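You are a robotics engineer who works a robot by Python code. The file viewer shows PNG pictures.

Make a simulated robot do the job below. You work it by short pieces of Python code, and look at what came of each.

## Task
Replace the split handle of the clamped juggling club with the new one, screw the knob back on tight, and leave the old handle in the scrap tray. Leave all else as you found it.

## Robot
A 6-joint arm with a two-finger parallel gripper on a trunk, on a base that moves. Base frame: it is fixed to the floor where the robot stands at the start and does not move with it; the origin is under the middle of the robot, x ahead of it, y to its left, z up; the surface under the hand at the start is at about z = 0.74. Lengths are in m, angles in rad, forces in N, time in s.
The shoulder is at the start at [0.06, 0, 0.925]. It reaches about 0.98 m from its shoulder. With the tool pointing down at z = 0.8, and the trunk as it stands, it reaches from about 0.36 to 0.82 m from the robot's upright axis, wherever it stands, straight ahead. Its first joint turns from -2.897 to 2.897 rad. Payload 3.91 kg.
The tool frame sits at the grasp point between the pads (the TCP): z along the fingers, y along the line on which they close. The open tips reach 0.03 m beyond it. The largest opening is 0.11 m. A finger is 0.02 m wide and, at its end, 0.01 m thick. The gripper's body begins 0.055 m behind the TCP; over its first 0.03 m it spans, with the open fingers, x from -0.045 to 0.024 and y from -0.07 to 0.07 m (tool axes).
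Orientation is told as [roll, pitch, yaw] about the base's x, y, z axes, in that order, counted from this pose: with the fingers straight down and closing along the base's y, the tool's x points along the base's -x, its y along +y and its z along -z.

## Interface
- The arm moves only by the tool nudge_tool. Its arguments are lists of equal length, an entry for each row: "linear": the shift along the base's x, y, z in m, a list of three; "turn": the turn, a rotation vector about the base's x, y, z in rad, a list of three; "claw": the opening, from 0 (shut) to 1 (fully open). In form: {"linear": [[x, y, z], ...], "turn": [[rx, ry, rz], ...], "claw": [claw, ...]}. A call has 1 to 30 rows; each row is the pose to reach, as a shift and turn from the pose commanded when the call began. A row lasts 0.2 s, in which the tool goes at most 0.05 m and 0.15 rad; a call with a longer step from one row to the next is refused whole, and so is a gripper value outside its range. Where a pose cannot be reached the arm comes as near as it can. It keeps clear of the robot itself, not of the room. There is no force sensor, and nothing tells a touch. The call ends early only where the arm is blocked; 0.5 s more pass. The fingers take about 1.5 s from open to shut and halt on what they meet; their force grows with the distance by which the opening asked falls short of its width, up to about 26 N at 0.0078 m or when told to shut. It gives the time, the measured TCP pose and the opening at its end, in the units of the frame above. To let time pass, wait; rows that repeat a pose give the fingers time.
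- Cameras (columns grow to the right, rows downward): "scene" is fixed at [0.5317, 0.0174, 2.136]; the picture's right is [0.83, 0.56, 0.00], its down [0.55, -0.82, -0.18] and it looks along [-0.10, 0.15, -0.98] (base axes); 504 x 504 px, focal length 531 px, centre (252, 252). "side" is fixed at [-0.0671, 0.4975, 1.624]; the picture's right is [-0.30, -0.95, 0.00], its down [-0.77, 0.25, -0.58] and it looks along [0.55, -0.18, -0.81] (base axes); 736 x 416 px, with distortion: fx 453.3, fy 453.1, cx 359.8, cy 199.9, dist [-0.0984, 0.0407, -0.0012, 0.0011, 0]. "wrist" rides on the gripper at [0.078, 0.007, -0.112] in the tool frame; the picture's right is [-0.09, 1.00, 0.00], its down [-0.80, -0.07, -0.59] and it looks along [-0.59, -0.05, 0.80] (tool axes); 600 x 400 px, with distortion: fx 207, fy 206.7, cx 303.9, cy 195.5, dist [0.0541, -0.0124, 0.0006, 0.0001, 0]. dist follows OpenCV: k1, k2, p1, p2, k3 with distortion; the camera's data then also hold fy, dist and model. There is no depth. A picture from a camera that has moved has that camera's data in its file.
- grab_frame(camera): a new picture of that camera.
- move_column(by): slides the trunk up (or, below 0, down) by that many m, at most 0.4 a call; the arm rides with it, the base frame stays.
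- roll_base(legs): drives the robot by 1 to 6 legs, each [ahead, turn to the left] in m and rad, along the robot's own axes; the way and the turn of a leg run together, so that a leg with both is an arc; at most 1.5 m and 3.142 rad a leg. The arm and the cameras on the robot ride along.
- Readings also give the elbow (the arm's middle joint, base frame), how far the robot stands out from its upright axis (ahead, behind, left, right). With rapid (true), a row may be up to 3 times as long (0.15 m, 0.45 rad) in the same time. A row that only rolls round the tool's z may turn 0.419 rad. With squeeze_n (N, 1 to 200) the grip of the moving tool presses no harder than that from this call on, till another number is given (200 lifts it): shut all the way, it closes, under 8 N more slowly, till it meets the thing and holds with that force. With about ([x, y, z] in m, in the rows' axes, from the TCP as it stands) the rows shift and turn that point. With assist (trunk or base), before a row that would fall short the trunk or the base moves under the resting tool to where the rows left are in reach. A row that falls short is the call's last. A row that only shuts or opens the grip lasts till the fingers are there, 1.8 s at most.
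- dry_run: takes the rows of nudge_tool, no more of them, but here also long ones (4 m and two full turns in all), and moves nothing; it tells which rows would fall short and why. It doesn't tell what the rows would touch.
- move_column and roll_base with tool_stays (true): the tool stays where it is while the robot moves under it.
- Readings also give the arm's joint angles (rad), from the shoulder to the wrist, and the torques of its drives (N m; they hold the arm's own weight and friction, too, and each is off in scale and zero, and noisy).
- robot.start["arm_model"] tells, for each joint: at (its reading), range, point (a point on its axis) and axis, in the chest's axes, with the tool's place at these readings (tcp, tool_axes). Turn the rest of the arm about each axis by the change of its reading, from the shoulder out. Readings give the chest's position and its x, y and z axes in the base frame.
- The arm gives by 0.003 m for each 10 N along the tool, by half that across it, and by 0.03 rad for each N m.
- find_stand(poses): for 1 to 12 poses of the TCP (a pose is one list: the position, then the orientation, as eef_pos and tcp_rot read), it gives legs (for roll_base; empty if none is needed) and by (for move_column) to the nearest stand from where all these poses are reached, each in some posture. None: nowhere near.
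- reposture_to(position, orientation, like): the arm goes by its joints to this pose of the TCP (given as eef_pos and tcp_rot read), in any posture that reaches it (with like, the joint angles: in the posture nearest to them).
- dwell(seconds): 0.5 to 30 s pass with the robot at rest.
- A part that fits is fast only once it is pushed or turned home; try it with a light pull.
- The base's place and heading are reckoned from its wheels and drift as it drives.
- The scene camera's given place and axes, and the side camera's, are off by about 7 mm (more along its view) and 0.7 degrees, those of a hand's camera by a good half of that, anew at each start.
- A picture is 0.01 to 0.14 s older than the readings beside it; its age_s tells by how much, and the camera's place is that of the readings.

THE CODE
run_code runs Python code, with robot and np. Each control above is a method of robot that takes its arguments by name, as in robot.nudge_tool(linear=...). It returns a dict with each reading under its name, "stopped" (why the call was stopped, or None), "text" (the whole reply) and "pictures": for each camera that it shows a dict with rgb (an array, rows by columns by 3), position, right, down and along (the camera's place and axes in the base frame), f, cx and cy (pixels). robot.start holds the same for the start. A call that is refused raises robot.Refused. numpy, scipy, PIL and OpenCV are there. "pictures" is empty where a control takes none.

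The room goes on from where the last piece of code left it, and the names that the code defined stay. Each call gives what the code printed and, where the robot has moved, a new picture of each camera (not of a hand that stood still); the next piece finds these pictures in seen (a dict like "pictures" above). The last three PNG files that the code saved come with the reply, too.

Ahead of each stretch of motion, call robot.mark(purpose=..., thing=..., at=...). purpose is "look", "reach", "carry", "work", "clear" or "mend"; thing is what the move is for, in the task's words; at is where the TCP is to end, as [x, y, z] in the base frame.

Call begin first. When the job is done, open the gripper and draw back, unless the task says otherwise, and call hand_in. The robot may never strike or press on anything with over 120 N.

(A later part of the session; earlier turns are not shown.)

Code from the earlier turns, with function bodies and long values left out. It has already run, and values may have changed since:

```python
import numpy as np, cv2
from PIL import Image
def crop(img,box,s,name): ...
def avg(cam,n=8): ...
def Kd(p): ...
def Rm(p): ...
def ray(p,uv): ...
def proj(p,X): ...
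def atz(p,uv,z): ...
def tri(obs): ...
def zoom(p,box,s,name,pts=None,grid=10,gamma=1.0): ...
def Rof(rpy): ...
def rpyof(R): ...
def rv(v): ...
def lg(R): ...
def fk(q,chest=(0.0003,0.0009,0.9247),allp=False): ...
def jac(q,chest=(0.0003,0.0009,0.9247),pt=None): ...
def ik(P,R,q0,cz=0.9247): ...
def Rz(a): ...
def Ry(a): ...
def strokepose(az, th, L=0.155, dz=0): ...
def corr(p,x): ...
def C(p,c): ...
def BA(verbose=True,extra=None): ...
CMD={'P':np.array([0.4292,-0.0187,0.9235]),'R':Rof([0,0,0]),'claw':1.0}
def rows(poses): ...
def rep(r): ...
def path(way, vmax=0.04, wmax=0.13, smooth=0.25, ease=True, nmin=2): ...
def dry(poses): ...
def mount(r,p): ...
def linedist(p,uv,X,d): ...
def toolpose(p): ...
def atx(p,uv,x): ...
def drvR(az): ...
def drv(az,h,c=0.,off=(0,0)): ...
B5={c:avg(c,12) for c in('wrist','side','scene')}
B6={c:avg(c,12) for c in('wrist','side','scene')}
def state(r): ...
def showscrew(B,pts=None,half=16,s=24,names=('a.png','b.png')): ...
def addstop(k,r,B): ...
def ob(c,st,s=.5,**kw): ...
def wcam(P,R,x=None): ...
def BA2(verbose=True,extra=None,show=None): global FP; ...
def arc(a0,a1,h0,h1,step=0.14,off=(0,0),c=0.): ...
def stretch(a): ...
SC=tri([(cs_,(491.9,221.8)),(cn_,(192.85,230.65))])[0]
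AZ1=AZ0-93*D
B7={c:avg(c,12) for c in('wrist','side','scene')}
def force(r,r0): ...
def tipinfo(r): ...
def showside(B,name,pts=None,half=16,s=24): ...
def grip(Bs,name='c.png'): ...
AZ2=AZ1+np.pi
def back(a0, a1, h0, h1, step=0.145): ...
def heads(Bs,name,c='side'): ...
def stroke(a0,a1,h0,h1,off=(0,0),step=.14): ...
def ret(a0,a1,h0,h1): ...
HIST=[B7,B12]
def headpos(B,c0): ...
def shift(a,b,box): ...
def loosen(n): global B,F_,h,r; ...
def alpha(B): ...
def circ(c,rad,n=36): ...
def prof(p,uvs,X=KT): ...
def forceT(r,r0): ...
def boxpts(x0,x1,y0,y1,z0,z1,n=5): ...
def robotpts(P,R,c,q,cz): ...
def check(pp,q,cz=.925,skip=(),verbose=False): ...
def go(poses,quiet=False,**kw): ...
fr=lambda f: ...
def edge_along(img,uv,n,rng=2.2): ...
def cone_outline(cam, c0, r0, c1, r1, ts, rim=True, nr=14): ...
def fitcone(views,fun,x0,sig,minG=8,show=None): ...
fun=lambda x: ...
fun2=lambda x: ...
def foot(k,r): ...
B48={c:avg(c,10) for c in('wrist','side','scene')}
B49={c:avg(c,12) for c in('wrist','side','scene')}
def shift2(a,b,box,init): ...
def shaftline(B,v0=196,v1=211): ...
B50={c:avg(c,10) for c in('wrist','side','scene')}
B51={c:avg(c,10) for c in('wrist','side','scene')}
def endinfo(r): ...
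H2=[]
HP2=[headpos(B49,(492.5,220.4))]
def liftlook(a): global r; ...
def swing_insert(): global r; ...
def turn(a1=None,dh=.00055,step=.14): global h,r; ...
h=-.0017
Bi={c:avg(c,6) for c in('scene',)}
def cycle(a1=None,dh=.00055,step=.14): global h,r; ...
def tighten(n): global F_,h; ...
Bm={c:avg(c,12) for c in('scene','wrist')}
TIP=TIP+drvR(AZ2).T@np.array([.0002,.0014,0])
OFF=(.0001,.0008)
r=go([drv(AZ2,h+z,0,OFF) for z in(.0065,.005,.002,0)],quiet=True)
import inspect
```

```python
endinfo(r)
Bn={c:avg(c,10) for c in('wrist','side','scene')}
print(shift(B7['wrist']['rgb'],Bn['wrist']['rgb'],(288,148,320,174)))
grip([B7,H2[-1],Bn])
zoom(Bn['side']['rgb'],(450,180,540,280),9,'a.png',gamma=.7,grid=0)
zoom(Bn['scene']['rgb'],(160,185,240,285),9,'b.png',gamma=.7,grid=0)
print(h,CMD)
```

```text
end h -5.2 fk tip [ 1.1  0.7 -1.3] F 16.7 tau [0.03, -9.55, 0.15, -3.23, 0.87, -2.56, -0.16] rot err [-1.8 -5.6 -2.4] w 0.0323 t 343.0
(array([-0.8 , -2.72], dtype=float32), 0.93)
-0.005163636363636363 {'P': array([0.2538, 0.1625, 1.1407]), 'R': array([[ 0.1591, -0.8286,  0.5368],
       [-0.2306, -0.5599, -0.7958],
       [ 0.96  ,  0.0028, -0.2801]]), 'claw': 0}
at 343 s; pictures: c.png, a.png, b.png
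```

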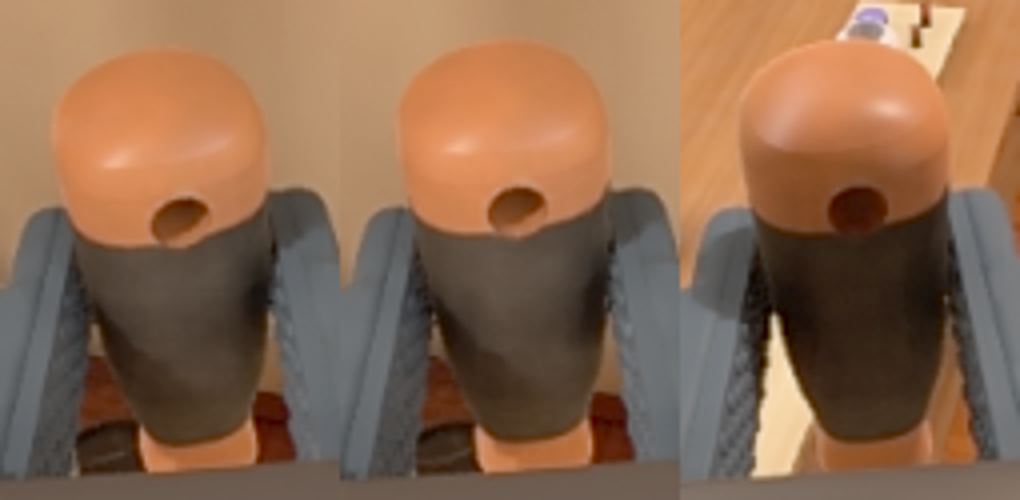

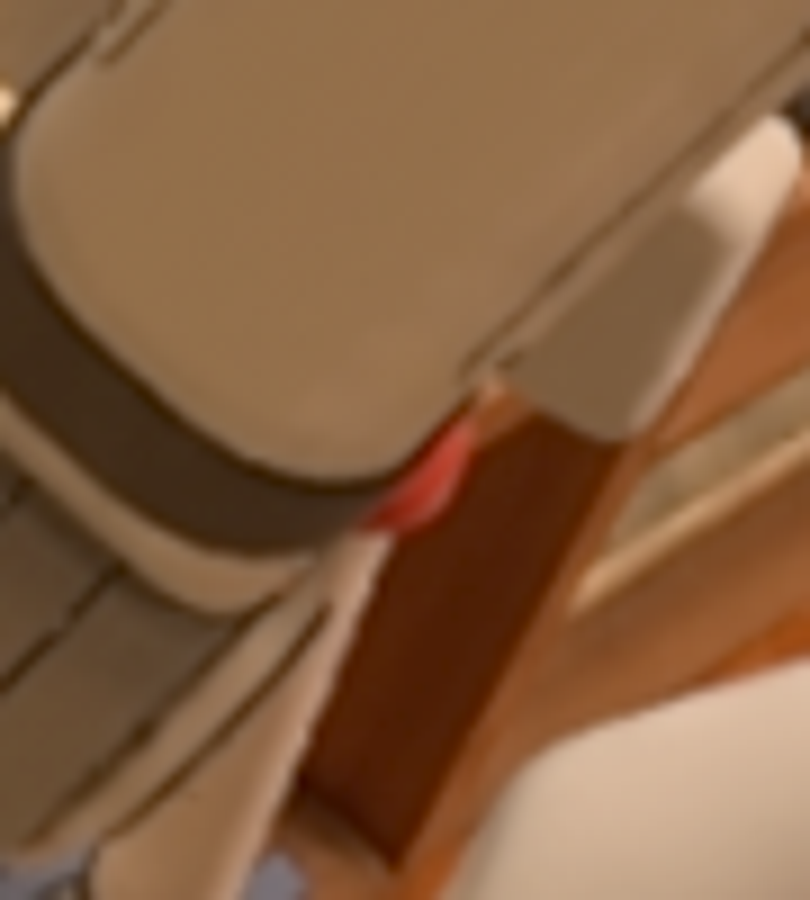

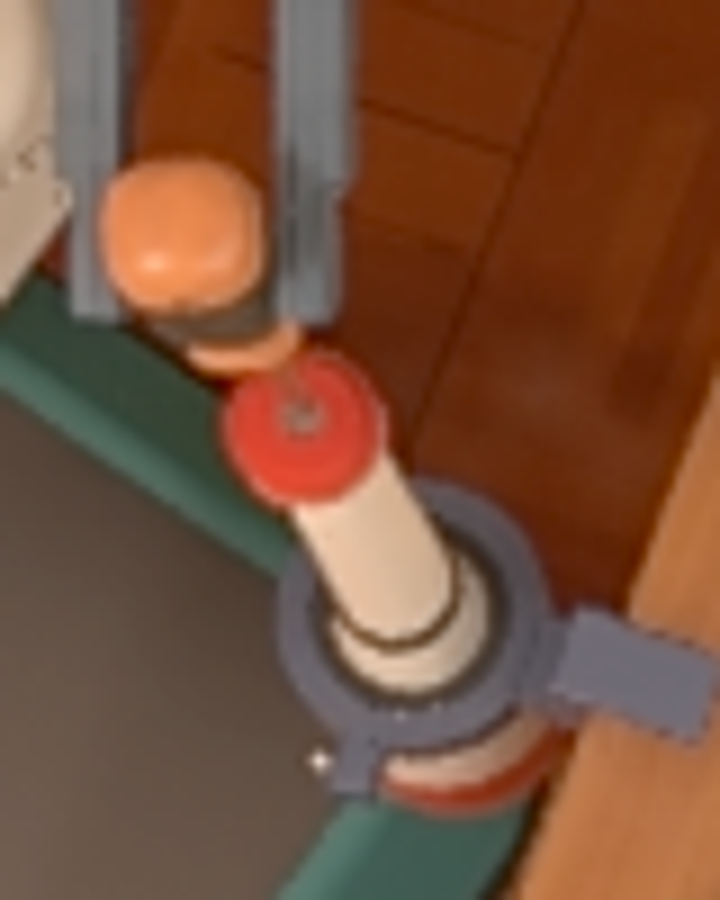

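```python
Amid=AZ2-np.radians(35)
r=go(arc(AZ2,Amid,h+.0008,h+.0006,.12,OFF),quiet=True)
endinfo(r)
Bn={c:avg(c,10) for c in('wrist','side','scene')}
print(shift(B7['wrist']['rgb'],Bn['wrist']['rgb'],(288,148,320,174)))
zoom(Bn['scene']['rgb'],(160,185,240,285),9,'b.png',gamma=.7,grid=0)
```

```text
end h -5.2 fk tip [ 0.4 -0.4 -1.3] F 14.5 tau [0.43, -12.65, 0.15, -3.7, 0.82, -2.06, -0.24] rot err [-8.3 -4.   4.3] w 0.0323 t 344.8
(array([-0.8 , -2.85], dtype=float32), 0.94)
at 345 s; pictures: scene, wrist, side, b.png
```

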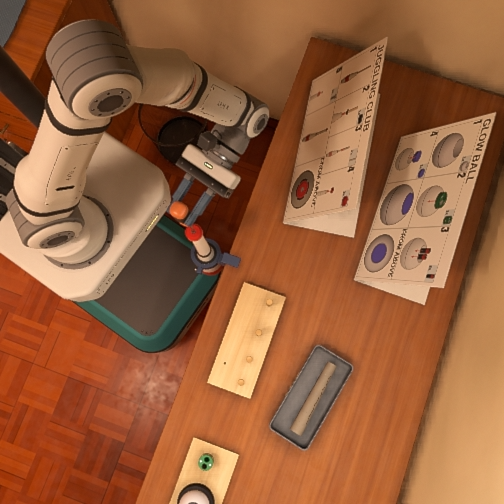

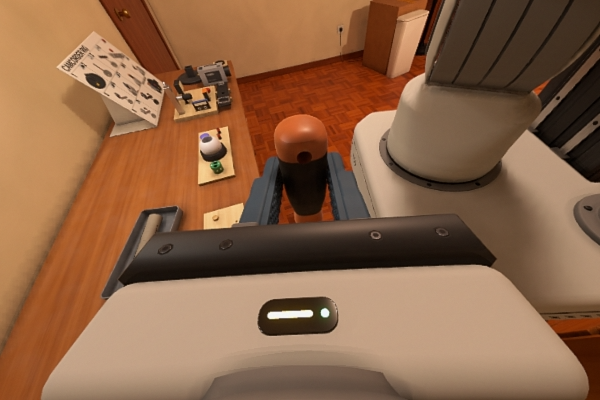

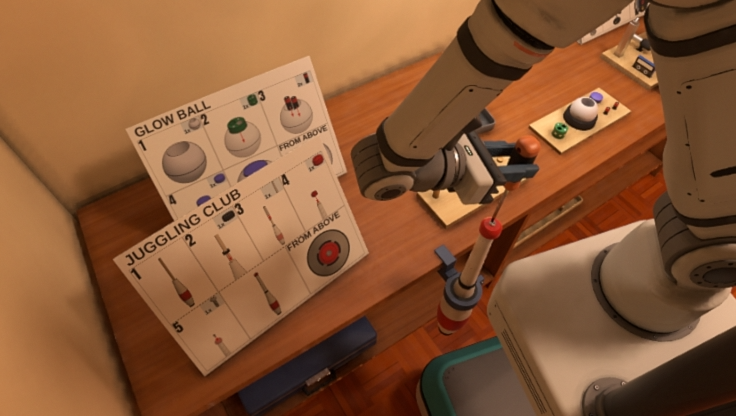

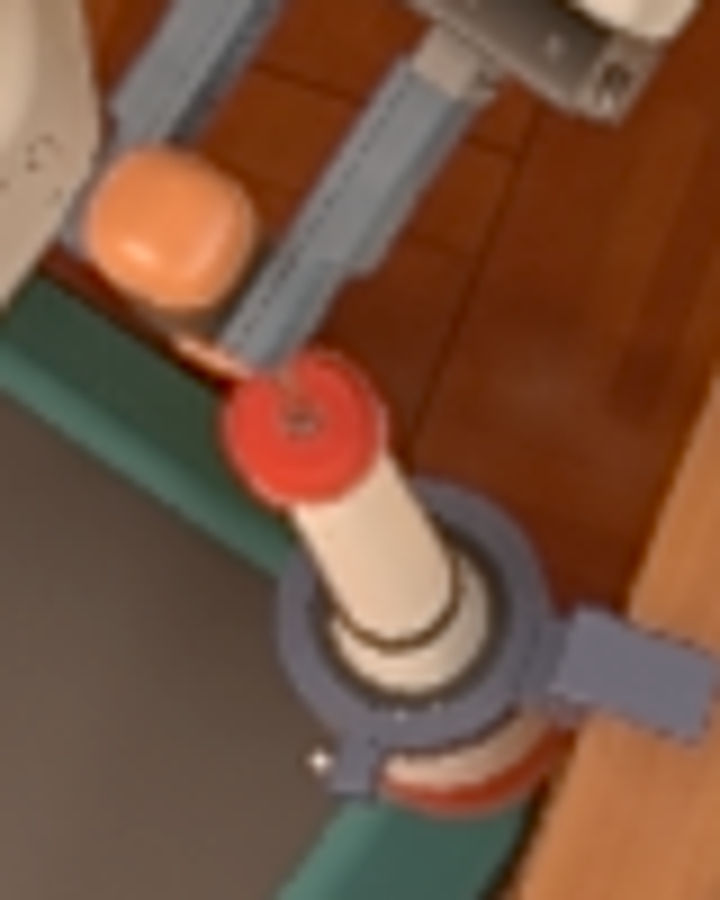

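```python
Bn={c:avg(c,20) for c in('wrist','side','scene')}
def big(Bs,name,box=(204,240,478,508),c='side',k=14):
    t=np.hstack([cv2.resize((255*(B[c]['rgb'][box[0]:box[1],box[2]:box[3]]/255.)**.7).astype(np.uint8),None,fx=k,fy=k,interpolation=cv2.INTER_CUBIC) for B in Bs])
    Image.fromarray(t).save(name)
big([Bn,H2[-1],HIST[0]],'a.png')
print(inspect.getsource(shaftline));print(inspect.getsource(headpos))
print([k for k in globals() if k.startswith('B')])
```

```text
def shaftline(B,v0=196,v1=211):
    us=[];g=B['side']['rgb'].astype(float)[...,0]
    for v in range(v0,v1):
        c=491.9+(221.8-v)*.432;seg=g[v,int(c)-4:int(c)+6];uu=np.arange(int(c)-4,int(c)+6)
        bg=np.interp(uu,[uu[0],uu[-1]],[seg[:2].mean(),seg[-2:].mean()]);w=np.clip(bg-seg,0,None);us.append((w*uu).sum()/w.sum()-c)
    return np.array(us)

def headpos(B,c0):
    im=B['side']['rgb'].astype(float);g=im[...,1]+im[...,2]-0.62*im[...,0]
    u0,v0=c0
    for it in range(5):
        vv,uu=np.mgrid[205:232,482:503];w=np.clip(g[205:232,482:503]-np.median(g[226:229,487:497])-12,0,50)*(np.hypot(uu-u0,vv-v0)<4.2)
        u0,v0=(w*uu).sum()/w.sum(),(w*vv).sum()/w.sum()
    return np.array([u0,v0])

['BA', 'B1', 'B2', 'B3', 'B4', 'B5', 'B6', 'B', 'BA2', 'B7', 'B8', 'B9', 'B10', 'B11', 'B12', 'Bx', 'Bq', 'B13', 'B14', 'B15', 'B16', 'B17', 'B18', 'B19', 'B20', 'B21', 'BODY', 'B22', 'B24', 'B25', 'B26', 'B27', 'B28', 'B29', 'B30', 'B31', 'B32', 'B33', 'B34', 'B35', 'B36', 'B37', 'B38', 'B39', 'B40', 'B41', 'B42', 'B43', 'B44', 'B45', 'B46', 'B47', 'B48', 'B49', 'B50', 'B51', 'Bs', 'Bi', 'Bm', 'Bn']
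at 345 s; pictures: a.png
```

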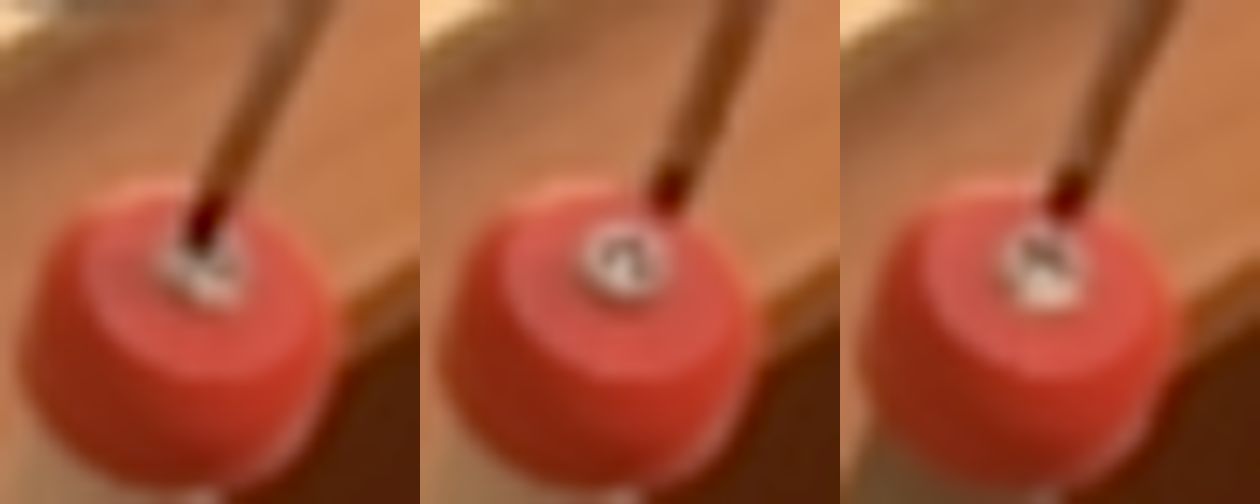

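```python
for i,B in enumerate(HIST): print('HIST',i,shaftline(B).mean().round(2),shift(B7['wrist']['rgb'],B['wrist']['rgb'],(288,148,320,174)))
for i,B in enumerate(H2): print('H2',i,shaftline(B).mean().round(2),shift(B7['wrist']['rgb'],B['wrist']['rgb'],(288,148,320,174)))
print('now',shaftline(Bn).round(2), shaftline(Bn,204,216).round(2))
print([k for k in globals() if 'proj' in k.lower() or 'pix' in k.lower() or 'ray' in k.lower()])
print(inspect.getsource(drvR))
```

```text
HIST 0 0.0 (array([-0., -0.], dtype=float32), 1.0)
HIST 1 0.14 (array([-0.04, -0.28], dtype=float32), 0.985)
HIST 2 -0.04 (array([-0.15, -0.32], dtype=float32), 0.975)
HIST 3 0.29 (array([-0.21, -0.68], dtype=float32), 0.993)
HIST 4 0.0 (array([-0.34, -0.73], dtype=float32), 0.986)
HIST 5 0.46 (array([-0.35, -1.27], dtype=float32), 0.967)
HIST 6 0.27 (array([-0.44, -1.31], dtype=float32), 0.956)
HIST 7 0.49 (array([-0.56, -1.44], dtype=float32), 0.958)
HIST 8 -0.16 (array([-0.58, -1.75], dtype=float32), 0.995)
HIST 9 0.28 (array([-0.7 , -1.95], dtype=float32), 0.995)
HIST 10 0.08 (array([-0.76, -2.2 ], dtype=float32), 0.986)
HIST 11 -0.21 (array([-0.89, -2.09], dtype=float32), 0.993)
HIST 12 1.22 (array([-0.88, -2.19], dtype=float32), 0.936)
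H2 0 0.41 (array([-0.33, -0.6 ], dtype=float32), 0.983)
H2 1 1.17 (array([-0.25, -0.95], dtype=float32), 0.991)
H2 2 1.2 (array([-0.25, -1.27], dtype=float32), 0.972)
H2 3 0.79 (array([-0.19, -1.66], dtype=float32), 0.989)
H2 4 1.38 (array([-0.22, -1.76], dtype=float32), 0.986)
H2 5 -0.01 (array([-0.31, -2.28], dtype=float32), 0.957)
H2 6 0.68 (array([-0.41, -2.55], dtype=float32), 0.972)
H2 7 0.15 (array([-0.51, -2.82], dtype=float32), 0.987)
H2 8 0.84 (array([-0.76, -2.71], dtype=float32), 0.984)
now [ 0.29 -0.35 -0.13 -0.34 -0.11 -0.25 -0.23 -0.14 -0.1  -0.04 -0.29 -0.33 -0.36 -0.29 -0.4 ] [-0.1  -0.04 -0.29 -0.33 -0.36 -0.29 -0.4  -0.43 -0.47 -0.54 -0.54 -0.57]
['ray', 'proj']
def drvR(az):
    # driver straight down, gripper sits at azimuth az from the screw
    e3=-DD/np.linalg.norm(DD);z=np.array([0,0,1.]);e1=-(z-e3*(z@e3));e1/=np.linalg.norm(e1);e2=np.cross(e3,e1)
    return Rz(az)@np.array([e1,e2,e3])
at 345 s; pictures: none, as the robot has not moved
```

```python
robot.mark(purpose="mend",thing="knob screw (re-seat the driver tip)",at=[float(x) for x in drv(Amid,h)[0]])
r=go([drv(Amid,h+z,0,OFF) for z in(.004,.008,.011)],quiet=True)
endinfo(r)
Bn2={c:avg(c,20) for c in('wrist','side','scene')}
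big([Bn,Bn2,H2[-1],HIST[0]],'a.png',k=12)
print(shaftline(Bn2).round(2),shaftline(Bn2).mean(),headpos(Bn2,HP2[-1]))
big([Bn,Bn2],'b.png',box=(218,242,182,206),c='scene',k=24)
```

```text
end h -5.2 fk tip [-0.7  0.5  6.4] F -0.6 tau [0.52, -16.83, 0.33, -4.65, -0.31, 1.26, -0.13] rot err [0.3 2.9 4.7] w 0.0323 t 345.6
[ 0.1  -0.43 -0.21 -0.3  -0.14 -0.28 -0.15 -0.04 -0.11 -0.07 -0.14 -0.09 -0.16 -0.19 -0.32] -0.1687930782594549 [492.2515 222.1378]
at 346 s; pictures: scene, wrist, side, a.png, b.png
```

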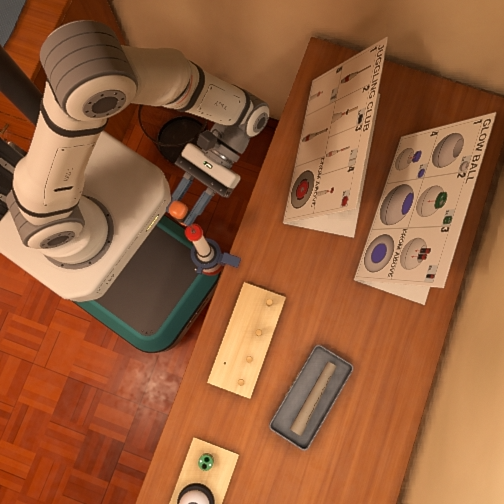

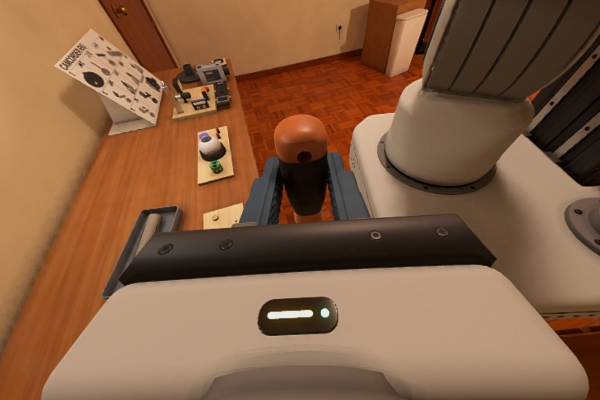

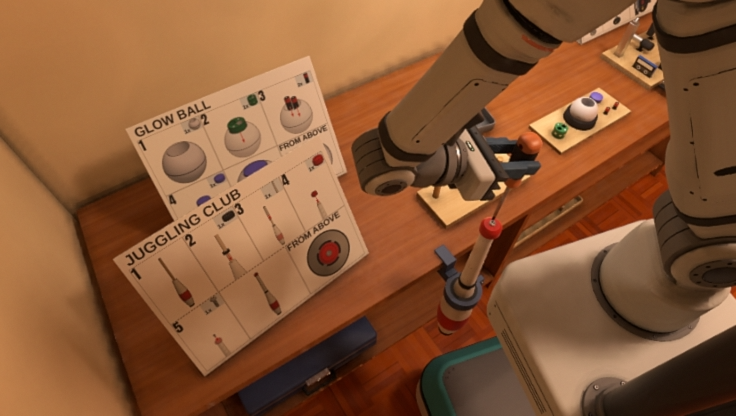

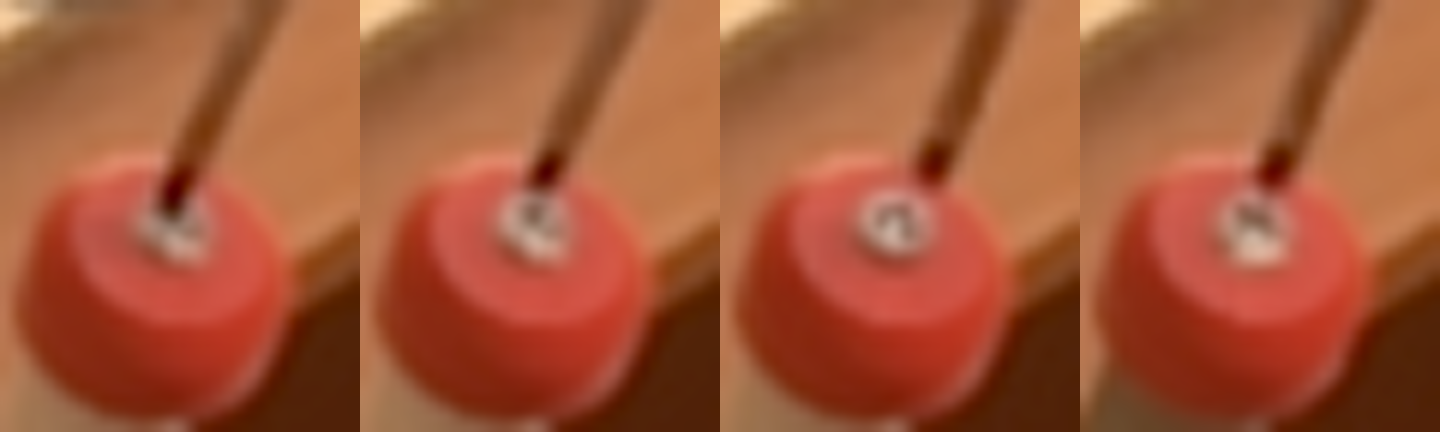

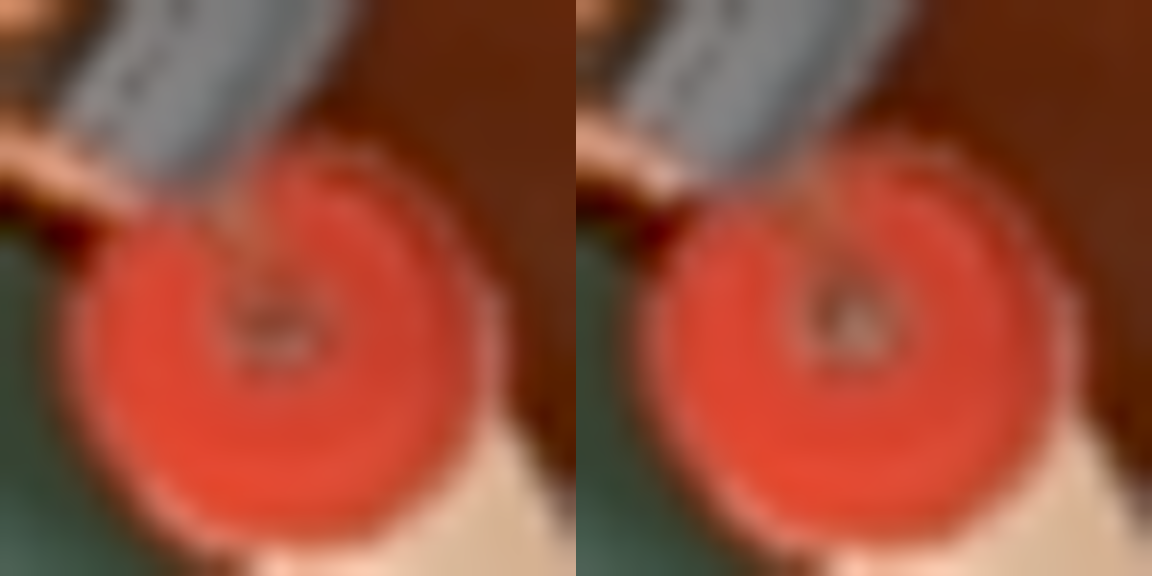

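```python
for k in ['B48','B49','B50','B51','Bi','Bm','B7','B6','B5','B8','B9']:
    b=globals()[k]
    print(k,list(b.keys()) if isinstance(b,dict) else type(b))
Bn2['scene']=avg('scene',40)
cam=Bn2['scene']
pts=[proj(cam,SC+[0,0,z]) for z in(-.0055,0,.01,.03,.06,.1,.15,.19)]
print(np.round(pts,2))
k=16;box=(195,245,165,210)
im=cv2.resize((255*(cam['rgb'][box[0]:box[1],box[2]:box[3]]/255.)**.7).astype(np.uint8),None,fx=k,fy=k,interpolation=cv2.INTER_CUBIC)
im2=im.copy()
for p in pts:
    p=np.ravel(p);cv2.circle(im2,(int((p[0]-box[2]+.5)*k),int((p[1]-box[0]+.5)*k)),3,(0,255,255),-1)
Image.fromarray(np.hstack([im,im2])).save('a.png')
```

```text
B48 ['wrist', 'side', 'scene']
B49 ['wrist', 'side', 'scene']
B50 ['wrist', 'side', 'scene']
B51 ['wrist', 'side', 'scene']
Bi ['scene']
Bm ['scene', 'wrist']
B7 ['wrist', 'side', 'scene']
B6 ['wrist', 'side', 'scene']
B5 ['wrist', 'side', 'scene']
B8 ['wrist', 'side']
B9 ['wrist', 'side']
[[[185.08 229.74]]

 [[184.77 229.2 ]]

 [[184.21 228.2 ]]

 [[183.06 226.16]]

 [[181.25 222.96]]

 [[178.7  218.42]]

 [[175.23 212.27]]

 [[172.21 206.91]]]
at 346 s; pictures: a.png
```

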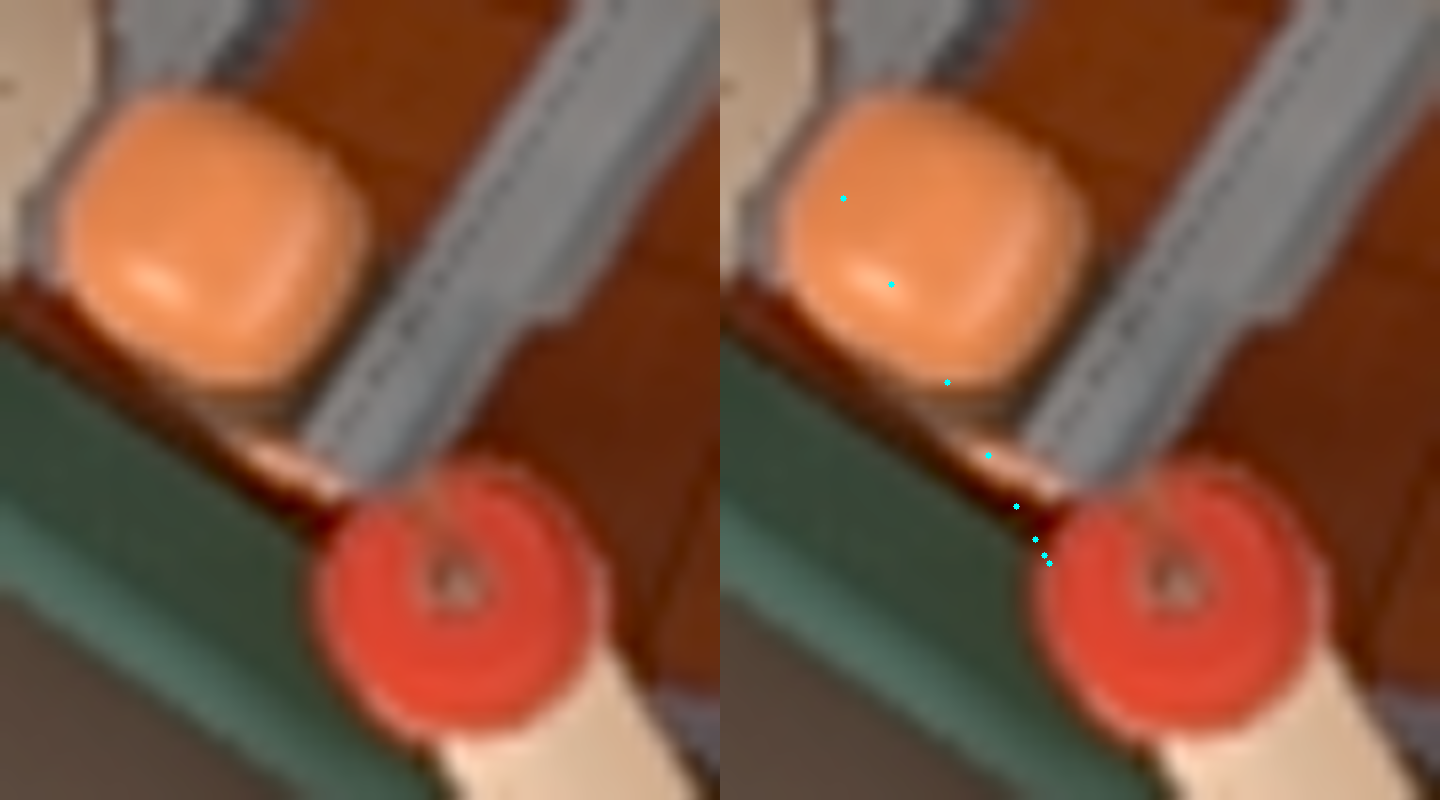

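```python
big([B50,B51,Bi,Bm,Bn2],'b.png',box=(218,242,182,206),c='scene',k=13)
big([B7,B6,B5,B48,B49],'a.png',box=(218,242,182,206),c='scene',k=13)
big([B48,B49,B50,B51,Bn2],'c.png',box=(204,234,480,504),k=13)
```

```text
at 346 s; pictures: b.png, a.png, c.png
```

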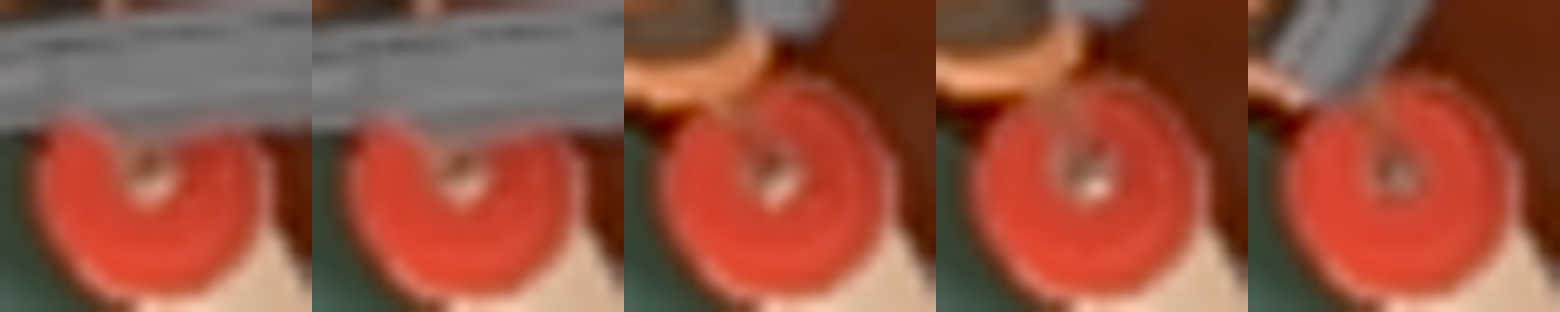

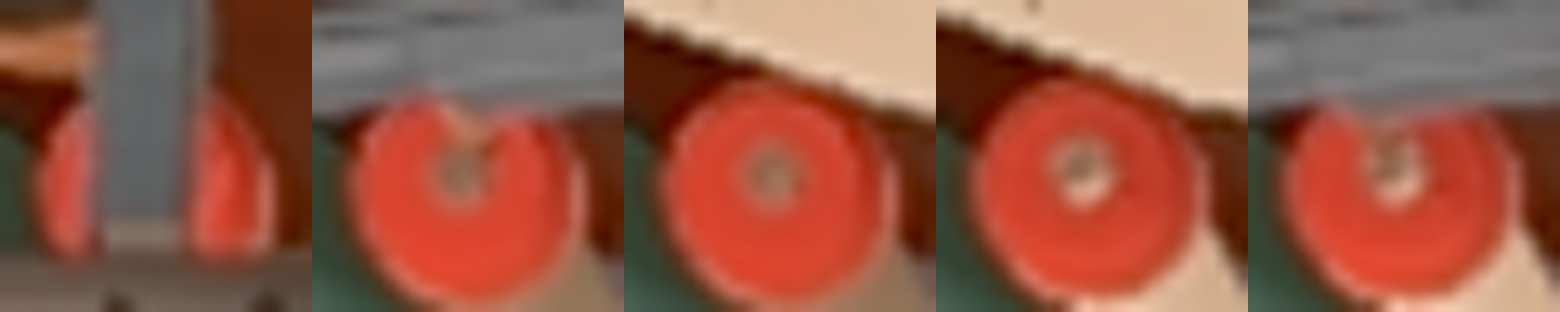

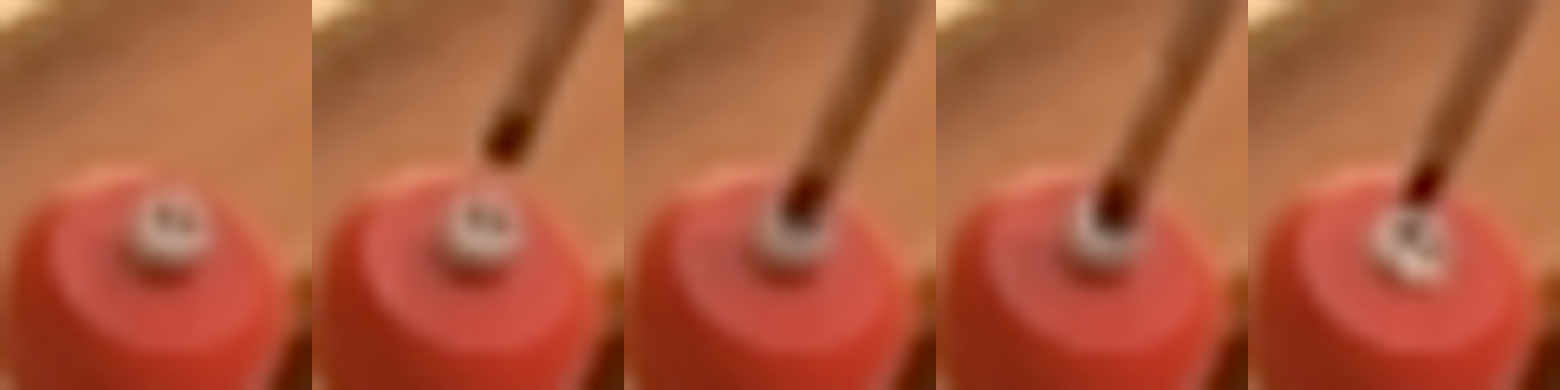

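```python
hd=-np.array([np.cos(Amid),np.sin(Amid),0]);print(hd,CMD['R'][:,2])
TIP=np.array(TIP)-0.0011*(CMD['R'].T@hd)
r=go([drv(Amid,h+z,0,OFF) for z in(.008,.004,.0015,0)],quiet=True)
Fi=endinfo(r)
Bn3={c:avg(c,20) for c in('wrist','side','scene')}
big([Bn,Bn2,Bn3,B51],'a.png',k=12)
print(shaftline(Bn3,204,216).round(2))
```

```text
[-0.0175 -0.9998 -0.    ] [-0.0168 -0.9598 -0.2801]
end h -5.2 fk tip [-1.1 -0.1 -4. ] F 6.0 tau [1.05, -15.47, 0.26, -3.95, -0.25, -0.21, -0.02] rot err [-2.2  3.8  2.2] w 0.0323 t 346.6
[1.11 1.27 1.33 1.37 1.31 1.24 1.16 1.16 1.11 0.97 0.99 0.98]
at 347 s; pictures: scene, wrist, side, a.png
```

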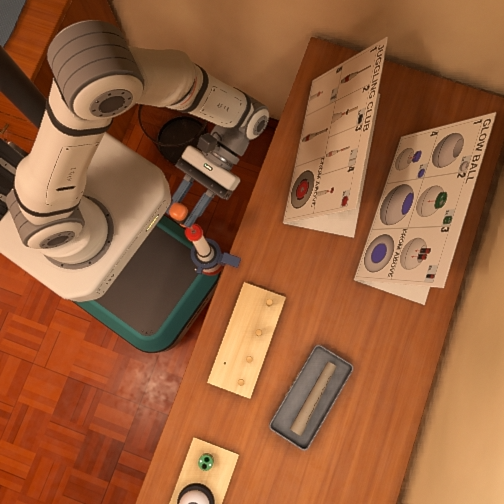

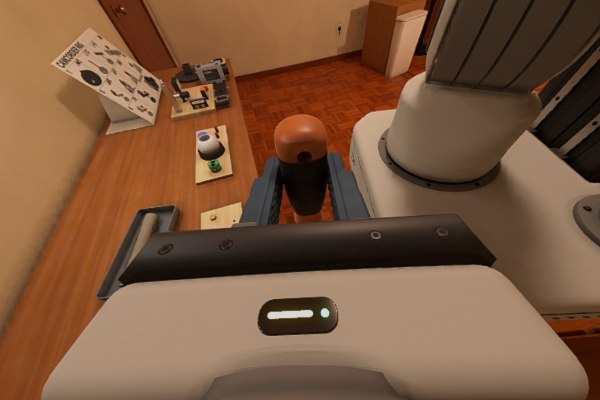

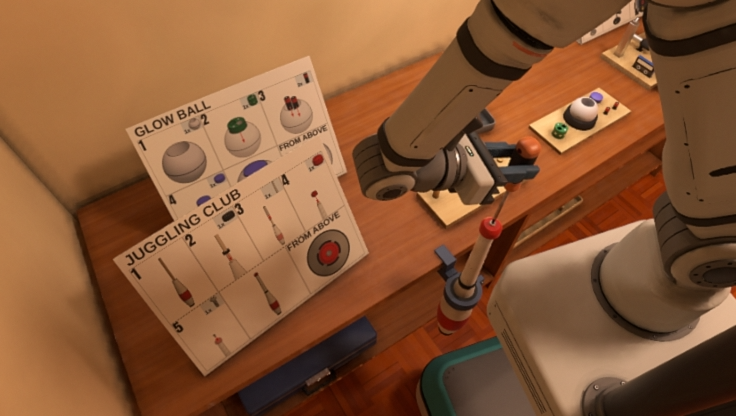

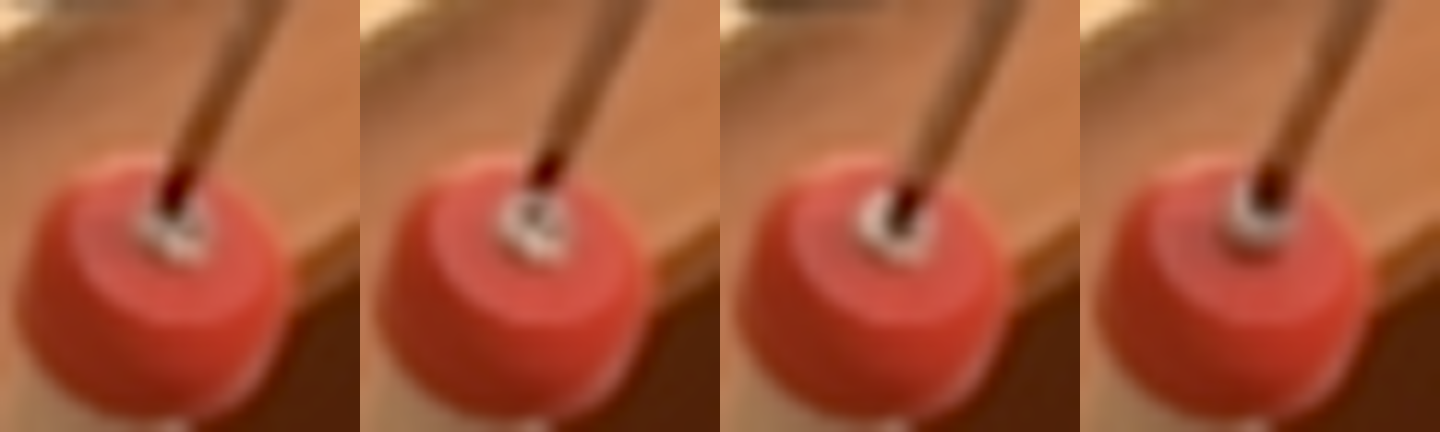

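```python
robot.mark(purpose="work",thing="knob screw (screw in tight)",at=[float(x) for x in drv(AZ1,h)[0]])
h-=.0002
r=go(arc(Amid,AZ1,h,h-.0005,.14,OFF),quiet=True);h-=.0005
F_=endinfo(r)
liftlook(AZ1)
print(shaftline(H2[-1]).mean())
heads([H2[-2],H2[-1],HIST[2],HIST[1],HIST[0]],'a.png')
grip([B7,H2[-2],H2[-1]])
```

```text
end h -5.9 fk tip [ 0.3  2.5 -4.1] F 8.8 tau [0.85, -12.22, 0.26, -3.01, -0.29, -0.82, -0.02] rot err [11.8 -3.7  2.9] w 0.0323 t 350.9
10 [492.05 222.26] [-0.2   0.53] (array([-0.94, -3.34], dtype=float32), 0.949)
0.5448748104249792
at 352 s; pictures: scene, wrist, side, a.png, c.png
```

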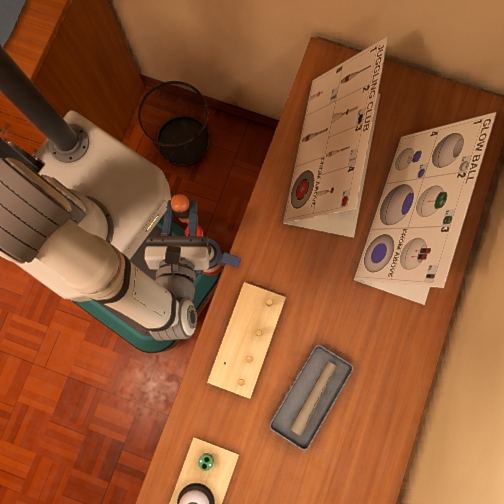

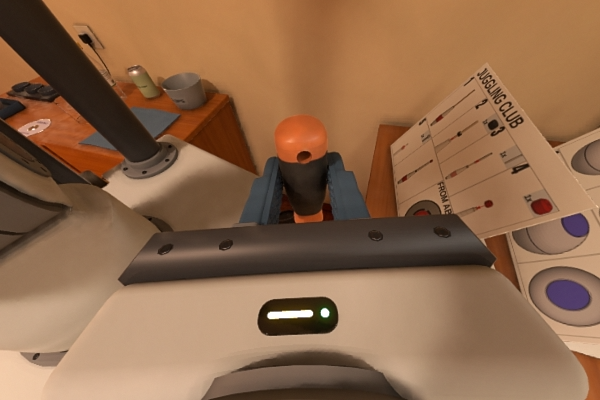

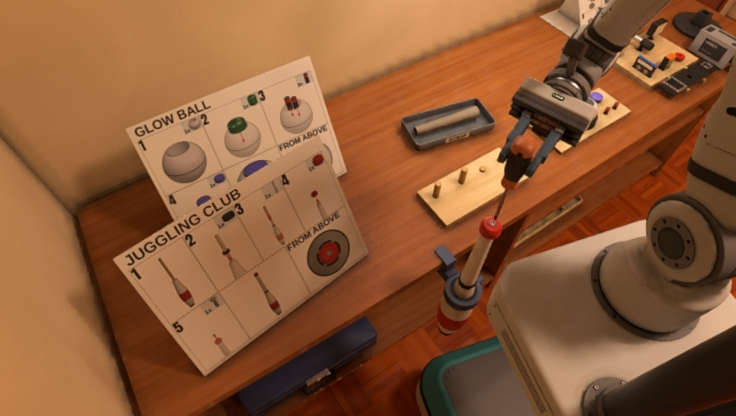

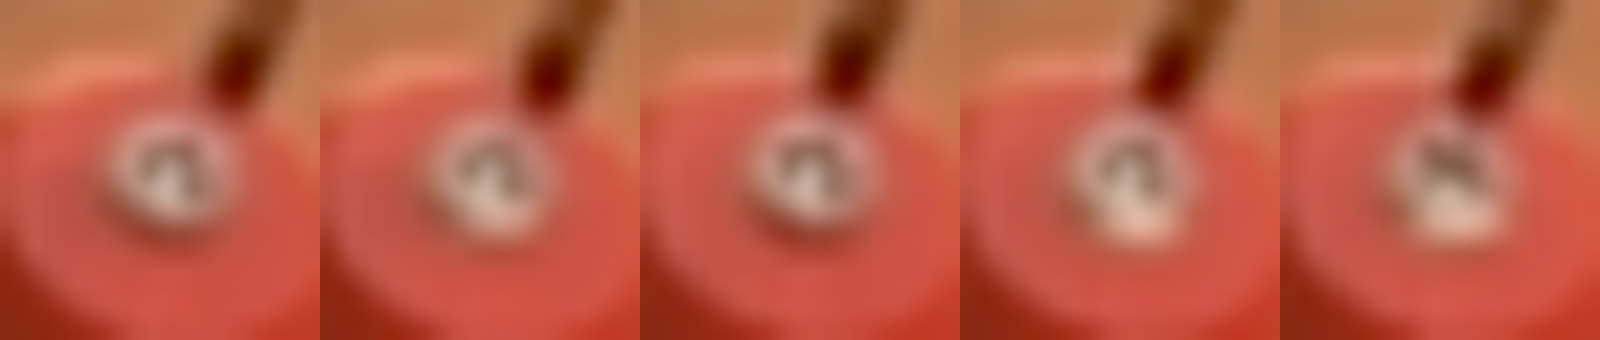

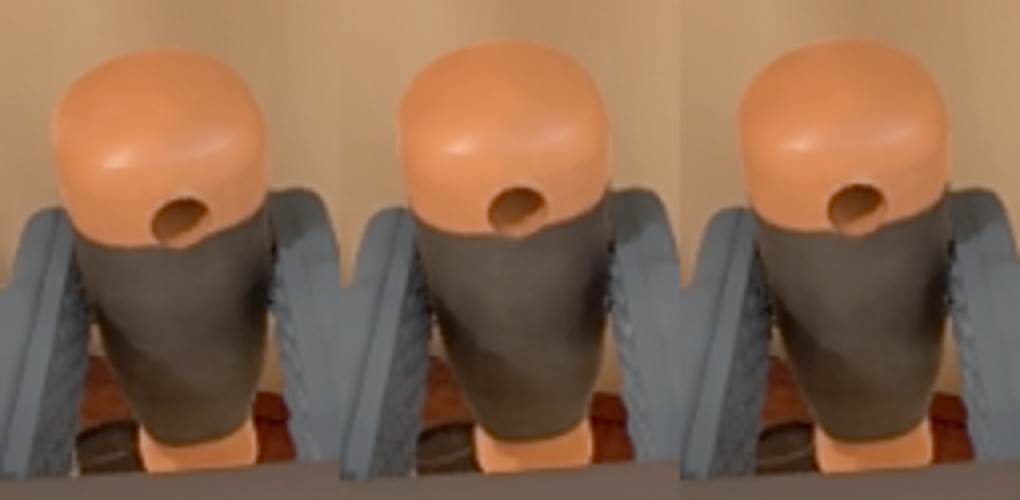

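```python
def twist(n=8):
    B={c:avg(c,n) for c in('wrist','side')}
    print('grip',shift(B7['wrist']['rgb'],B['wrist']['rgb'],(288,148,320,174)),shift(H2[-1]['wrist']['rgb'],B['wrist']['rgb'],(288,148,320,174)));return B
A_=AZ2-np.radians(90)
robot.mark(purpose="work",thing="knob screw (screw in tight)",at=[float(x) for x in drv(A_,h)[0]])
F_=cycle(a1=A_,dh=.0003,step=.12)
T1=twist()
grip([B7,H2[-1],T1])
big([Bn3,T1,B51],'a.png',k=12)
```

```text
in F 19.9  high load
grip (array([-0.98, -3.63], dtype=float32), 0.92) (array([-0.04, -0.25], dtype=float32), 0.944)
at 358 s; pictures: scene, wrist, side, c.png, a.png
```

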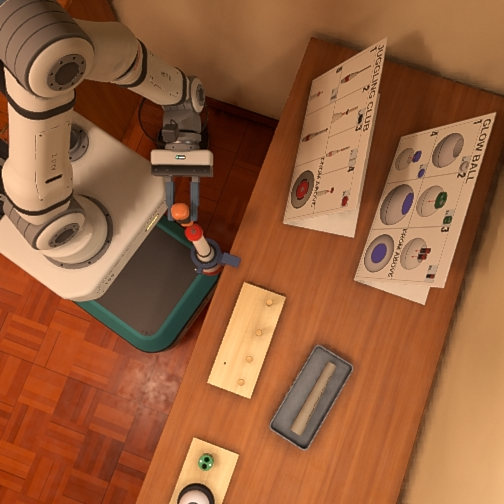

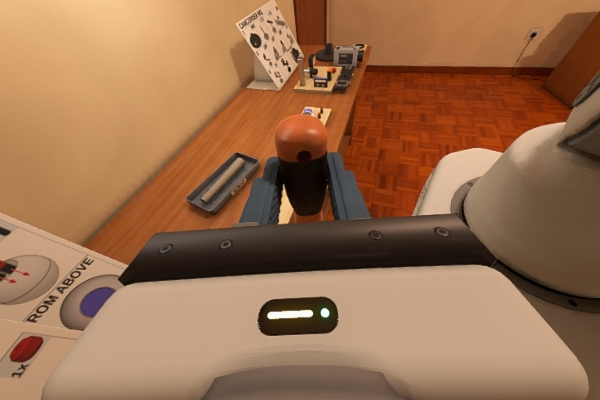

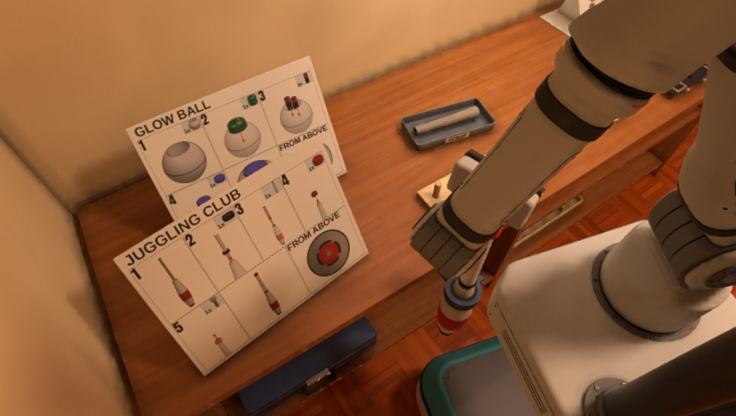

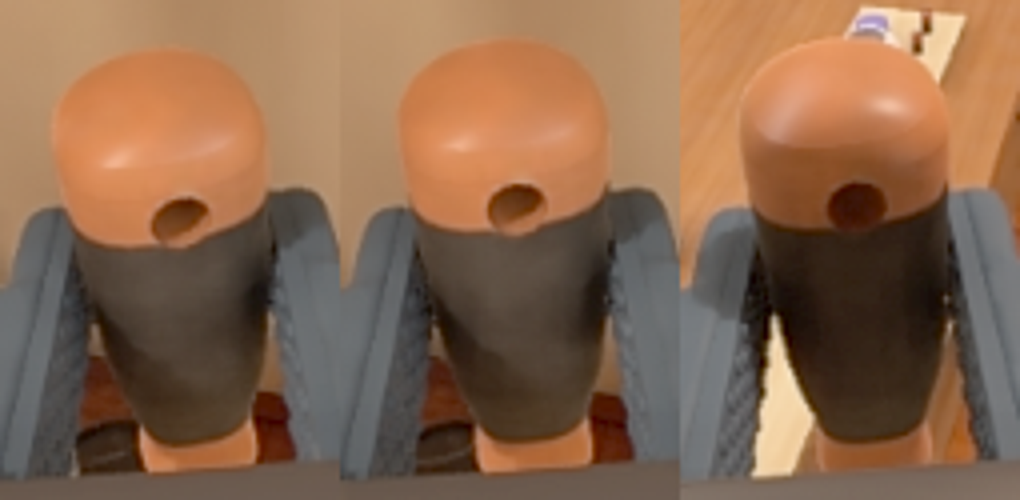

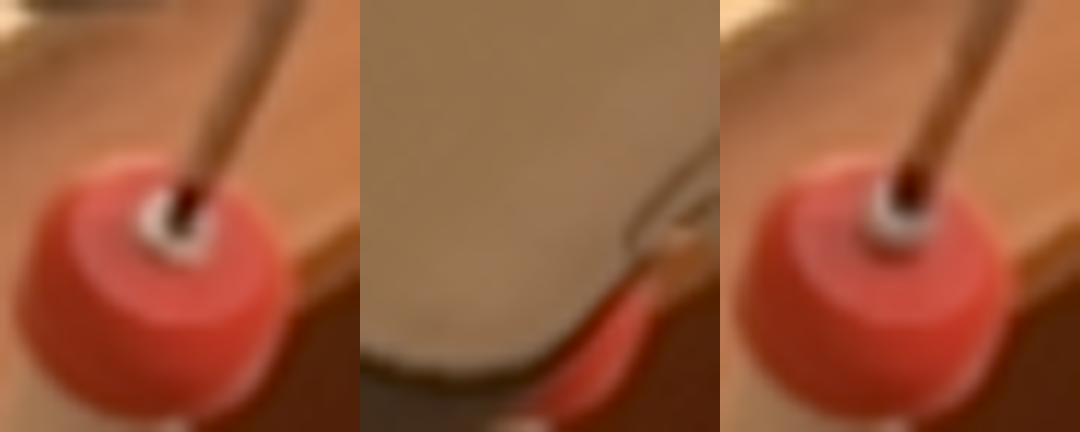

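```python
endinfo(r)
T1={c:avg(c,30) for c in('wrist','side','scene')}
big([Bi,Bm,T1,Bn3,Bn],'b.png',box=(218,242,182,206),c='scene',k=13)
big([Bi,Bm,T1],'a.png',box=(198,245,165,206),c='scene',k=12)
im=np.hstack([B['wrist']['rgb'][105:230,260:345] for B in (H2[0],H2[4],H2[8],H2[9],T1)]);zoom(im,(0,0,im.shape[1],im.shape[0]),4,'c.png',gamma=.6,grid=0)
for nm,B in [('H2_%d'%i,H2[i]) for i in range(len(H2))]+[('Bn',Bn),('Bn3',Bn3),('T1',T1)]:
    print(nm,shift(H2[0]['wrist']['rgb'],B['wrist']['rgb'],(292,148,318,168)),shift(H2[0]['wrist']['rgb'],B['wrist']['rgb'],(296,205,322,219)))
```

```text
end h -5.9 fk tip [ 1.3 -0.4 -1.9] F 19.9 tau [0.76, -9.82, 0.31, -3.24, 0.85, -3.25, -0.18] rot err [-9.3 -8.8 -1.1] w 0.0322 t 357.7
H2_0 (array([-0.,  0.], dtype=float32), 1.0) (array([-0.,  0.], dtype=float32), 1.0)
H2_1 (array([ 0.15, -0.31], dtype=float32), 0.97) (array([-0.03, -0.08], dtype=float32), 0.999)
H2_2 (array([ 0.14, -0.65], dtype=float32), 0.991) (array([-0.08, -0.17], dtype=float32), 0.996)
H2_3 (array([ 0.2 , -1.07], dtype=float32), 0.99) (array([-0.17, -0.18], dtype=float32), 0.992)
H2_4 (array([ 0.14, -1.12], dtype=float32), 0.985) (array([-0.25, -0.3 ], dtype=float32), 0.988)
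H2_5 (array([ 0.04, -1.71], dtype=float32), 0.99) (array([-0.24, -0.19], dtype=float32), 0.989)
H2_6 (array([-0.08, -1.94], dtype=float32), 0.99) (array([-0.19, -0.26], dtype=float32), 0.991)
H2_7 (array([-0.19, -2.21], dtype=float32), 0.969) (array([-0.37, -0.17], dtype=float32), 0.976)
H2_8 (array([-0.47, -2.07], dtype=float32), 0.95) (array([-0.24, -0.37], dtype=float32), 0.984)
H2_9 (array([-0.6 , -2.71], dtype=float32), 0.981) (array([-0.44, -0.12], dtype=float32), 0.966)
Bn (array([-0.48, -2.12], dtype=float32), 0.891) (array([ 0.29, -0.62], dtype=float32), 0.965)
Bn3 (array([-0.47, -2.15], dtype=float32), 0.897) (array([ 0.32, -0.61], dtype=float32), 0.963)
T1 (array([-0.67, -2.92], dtype=float32), 0.902) (array([-0.38, -0.09], dtype=float32), 0.935)
at 358 s; pictures: b.png, a.png, c.png
```

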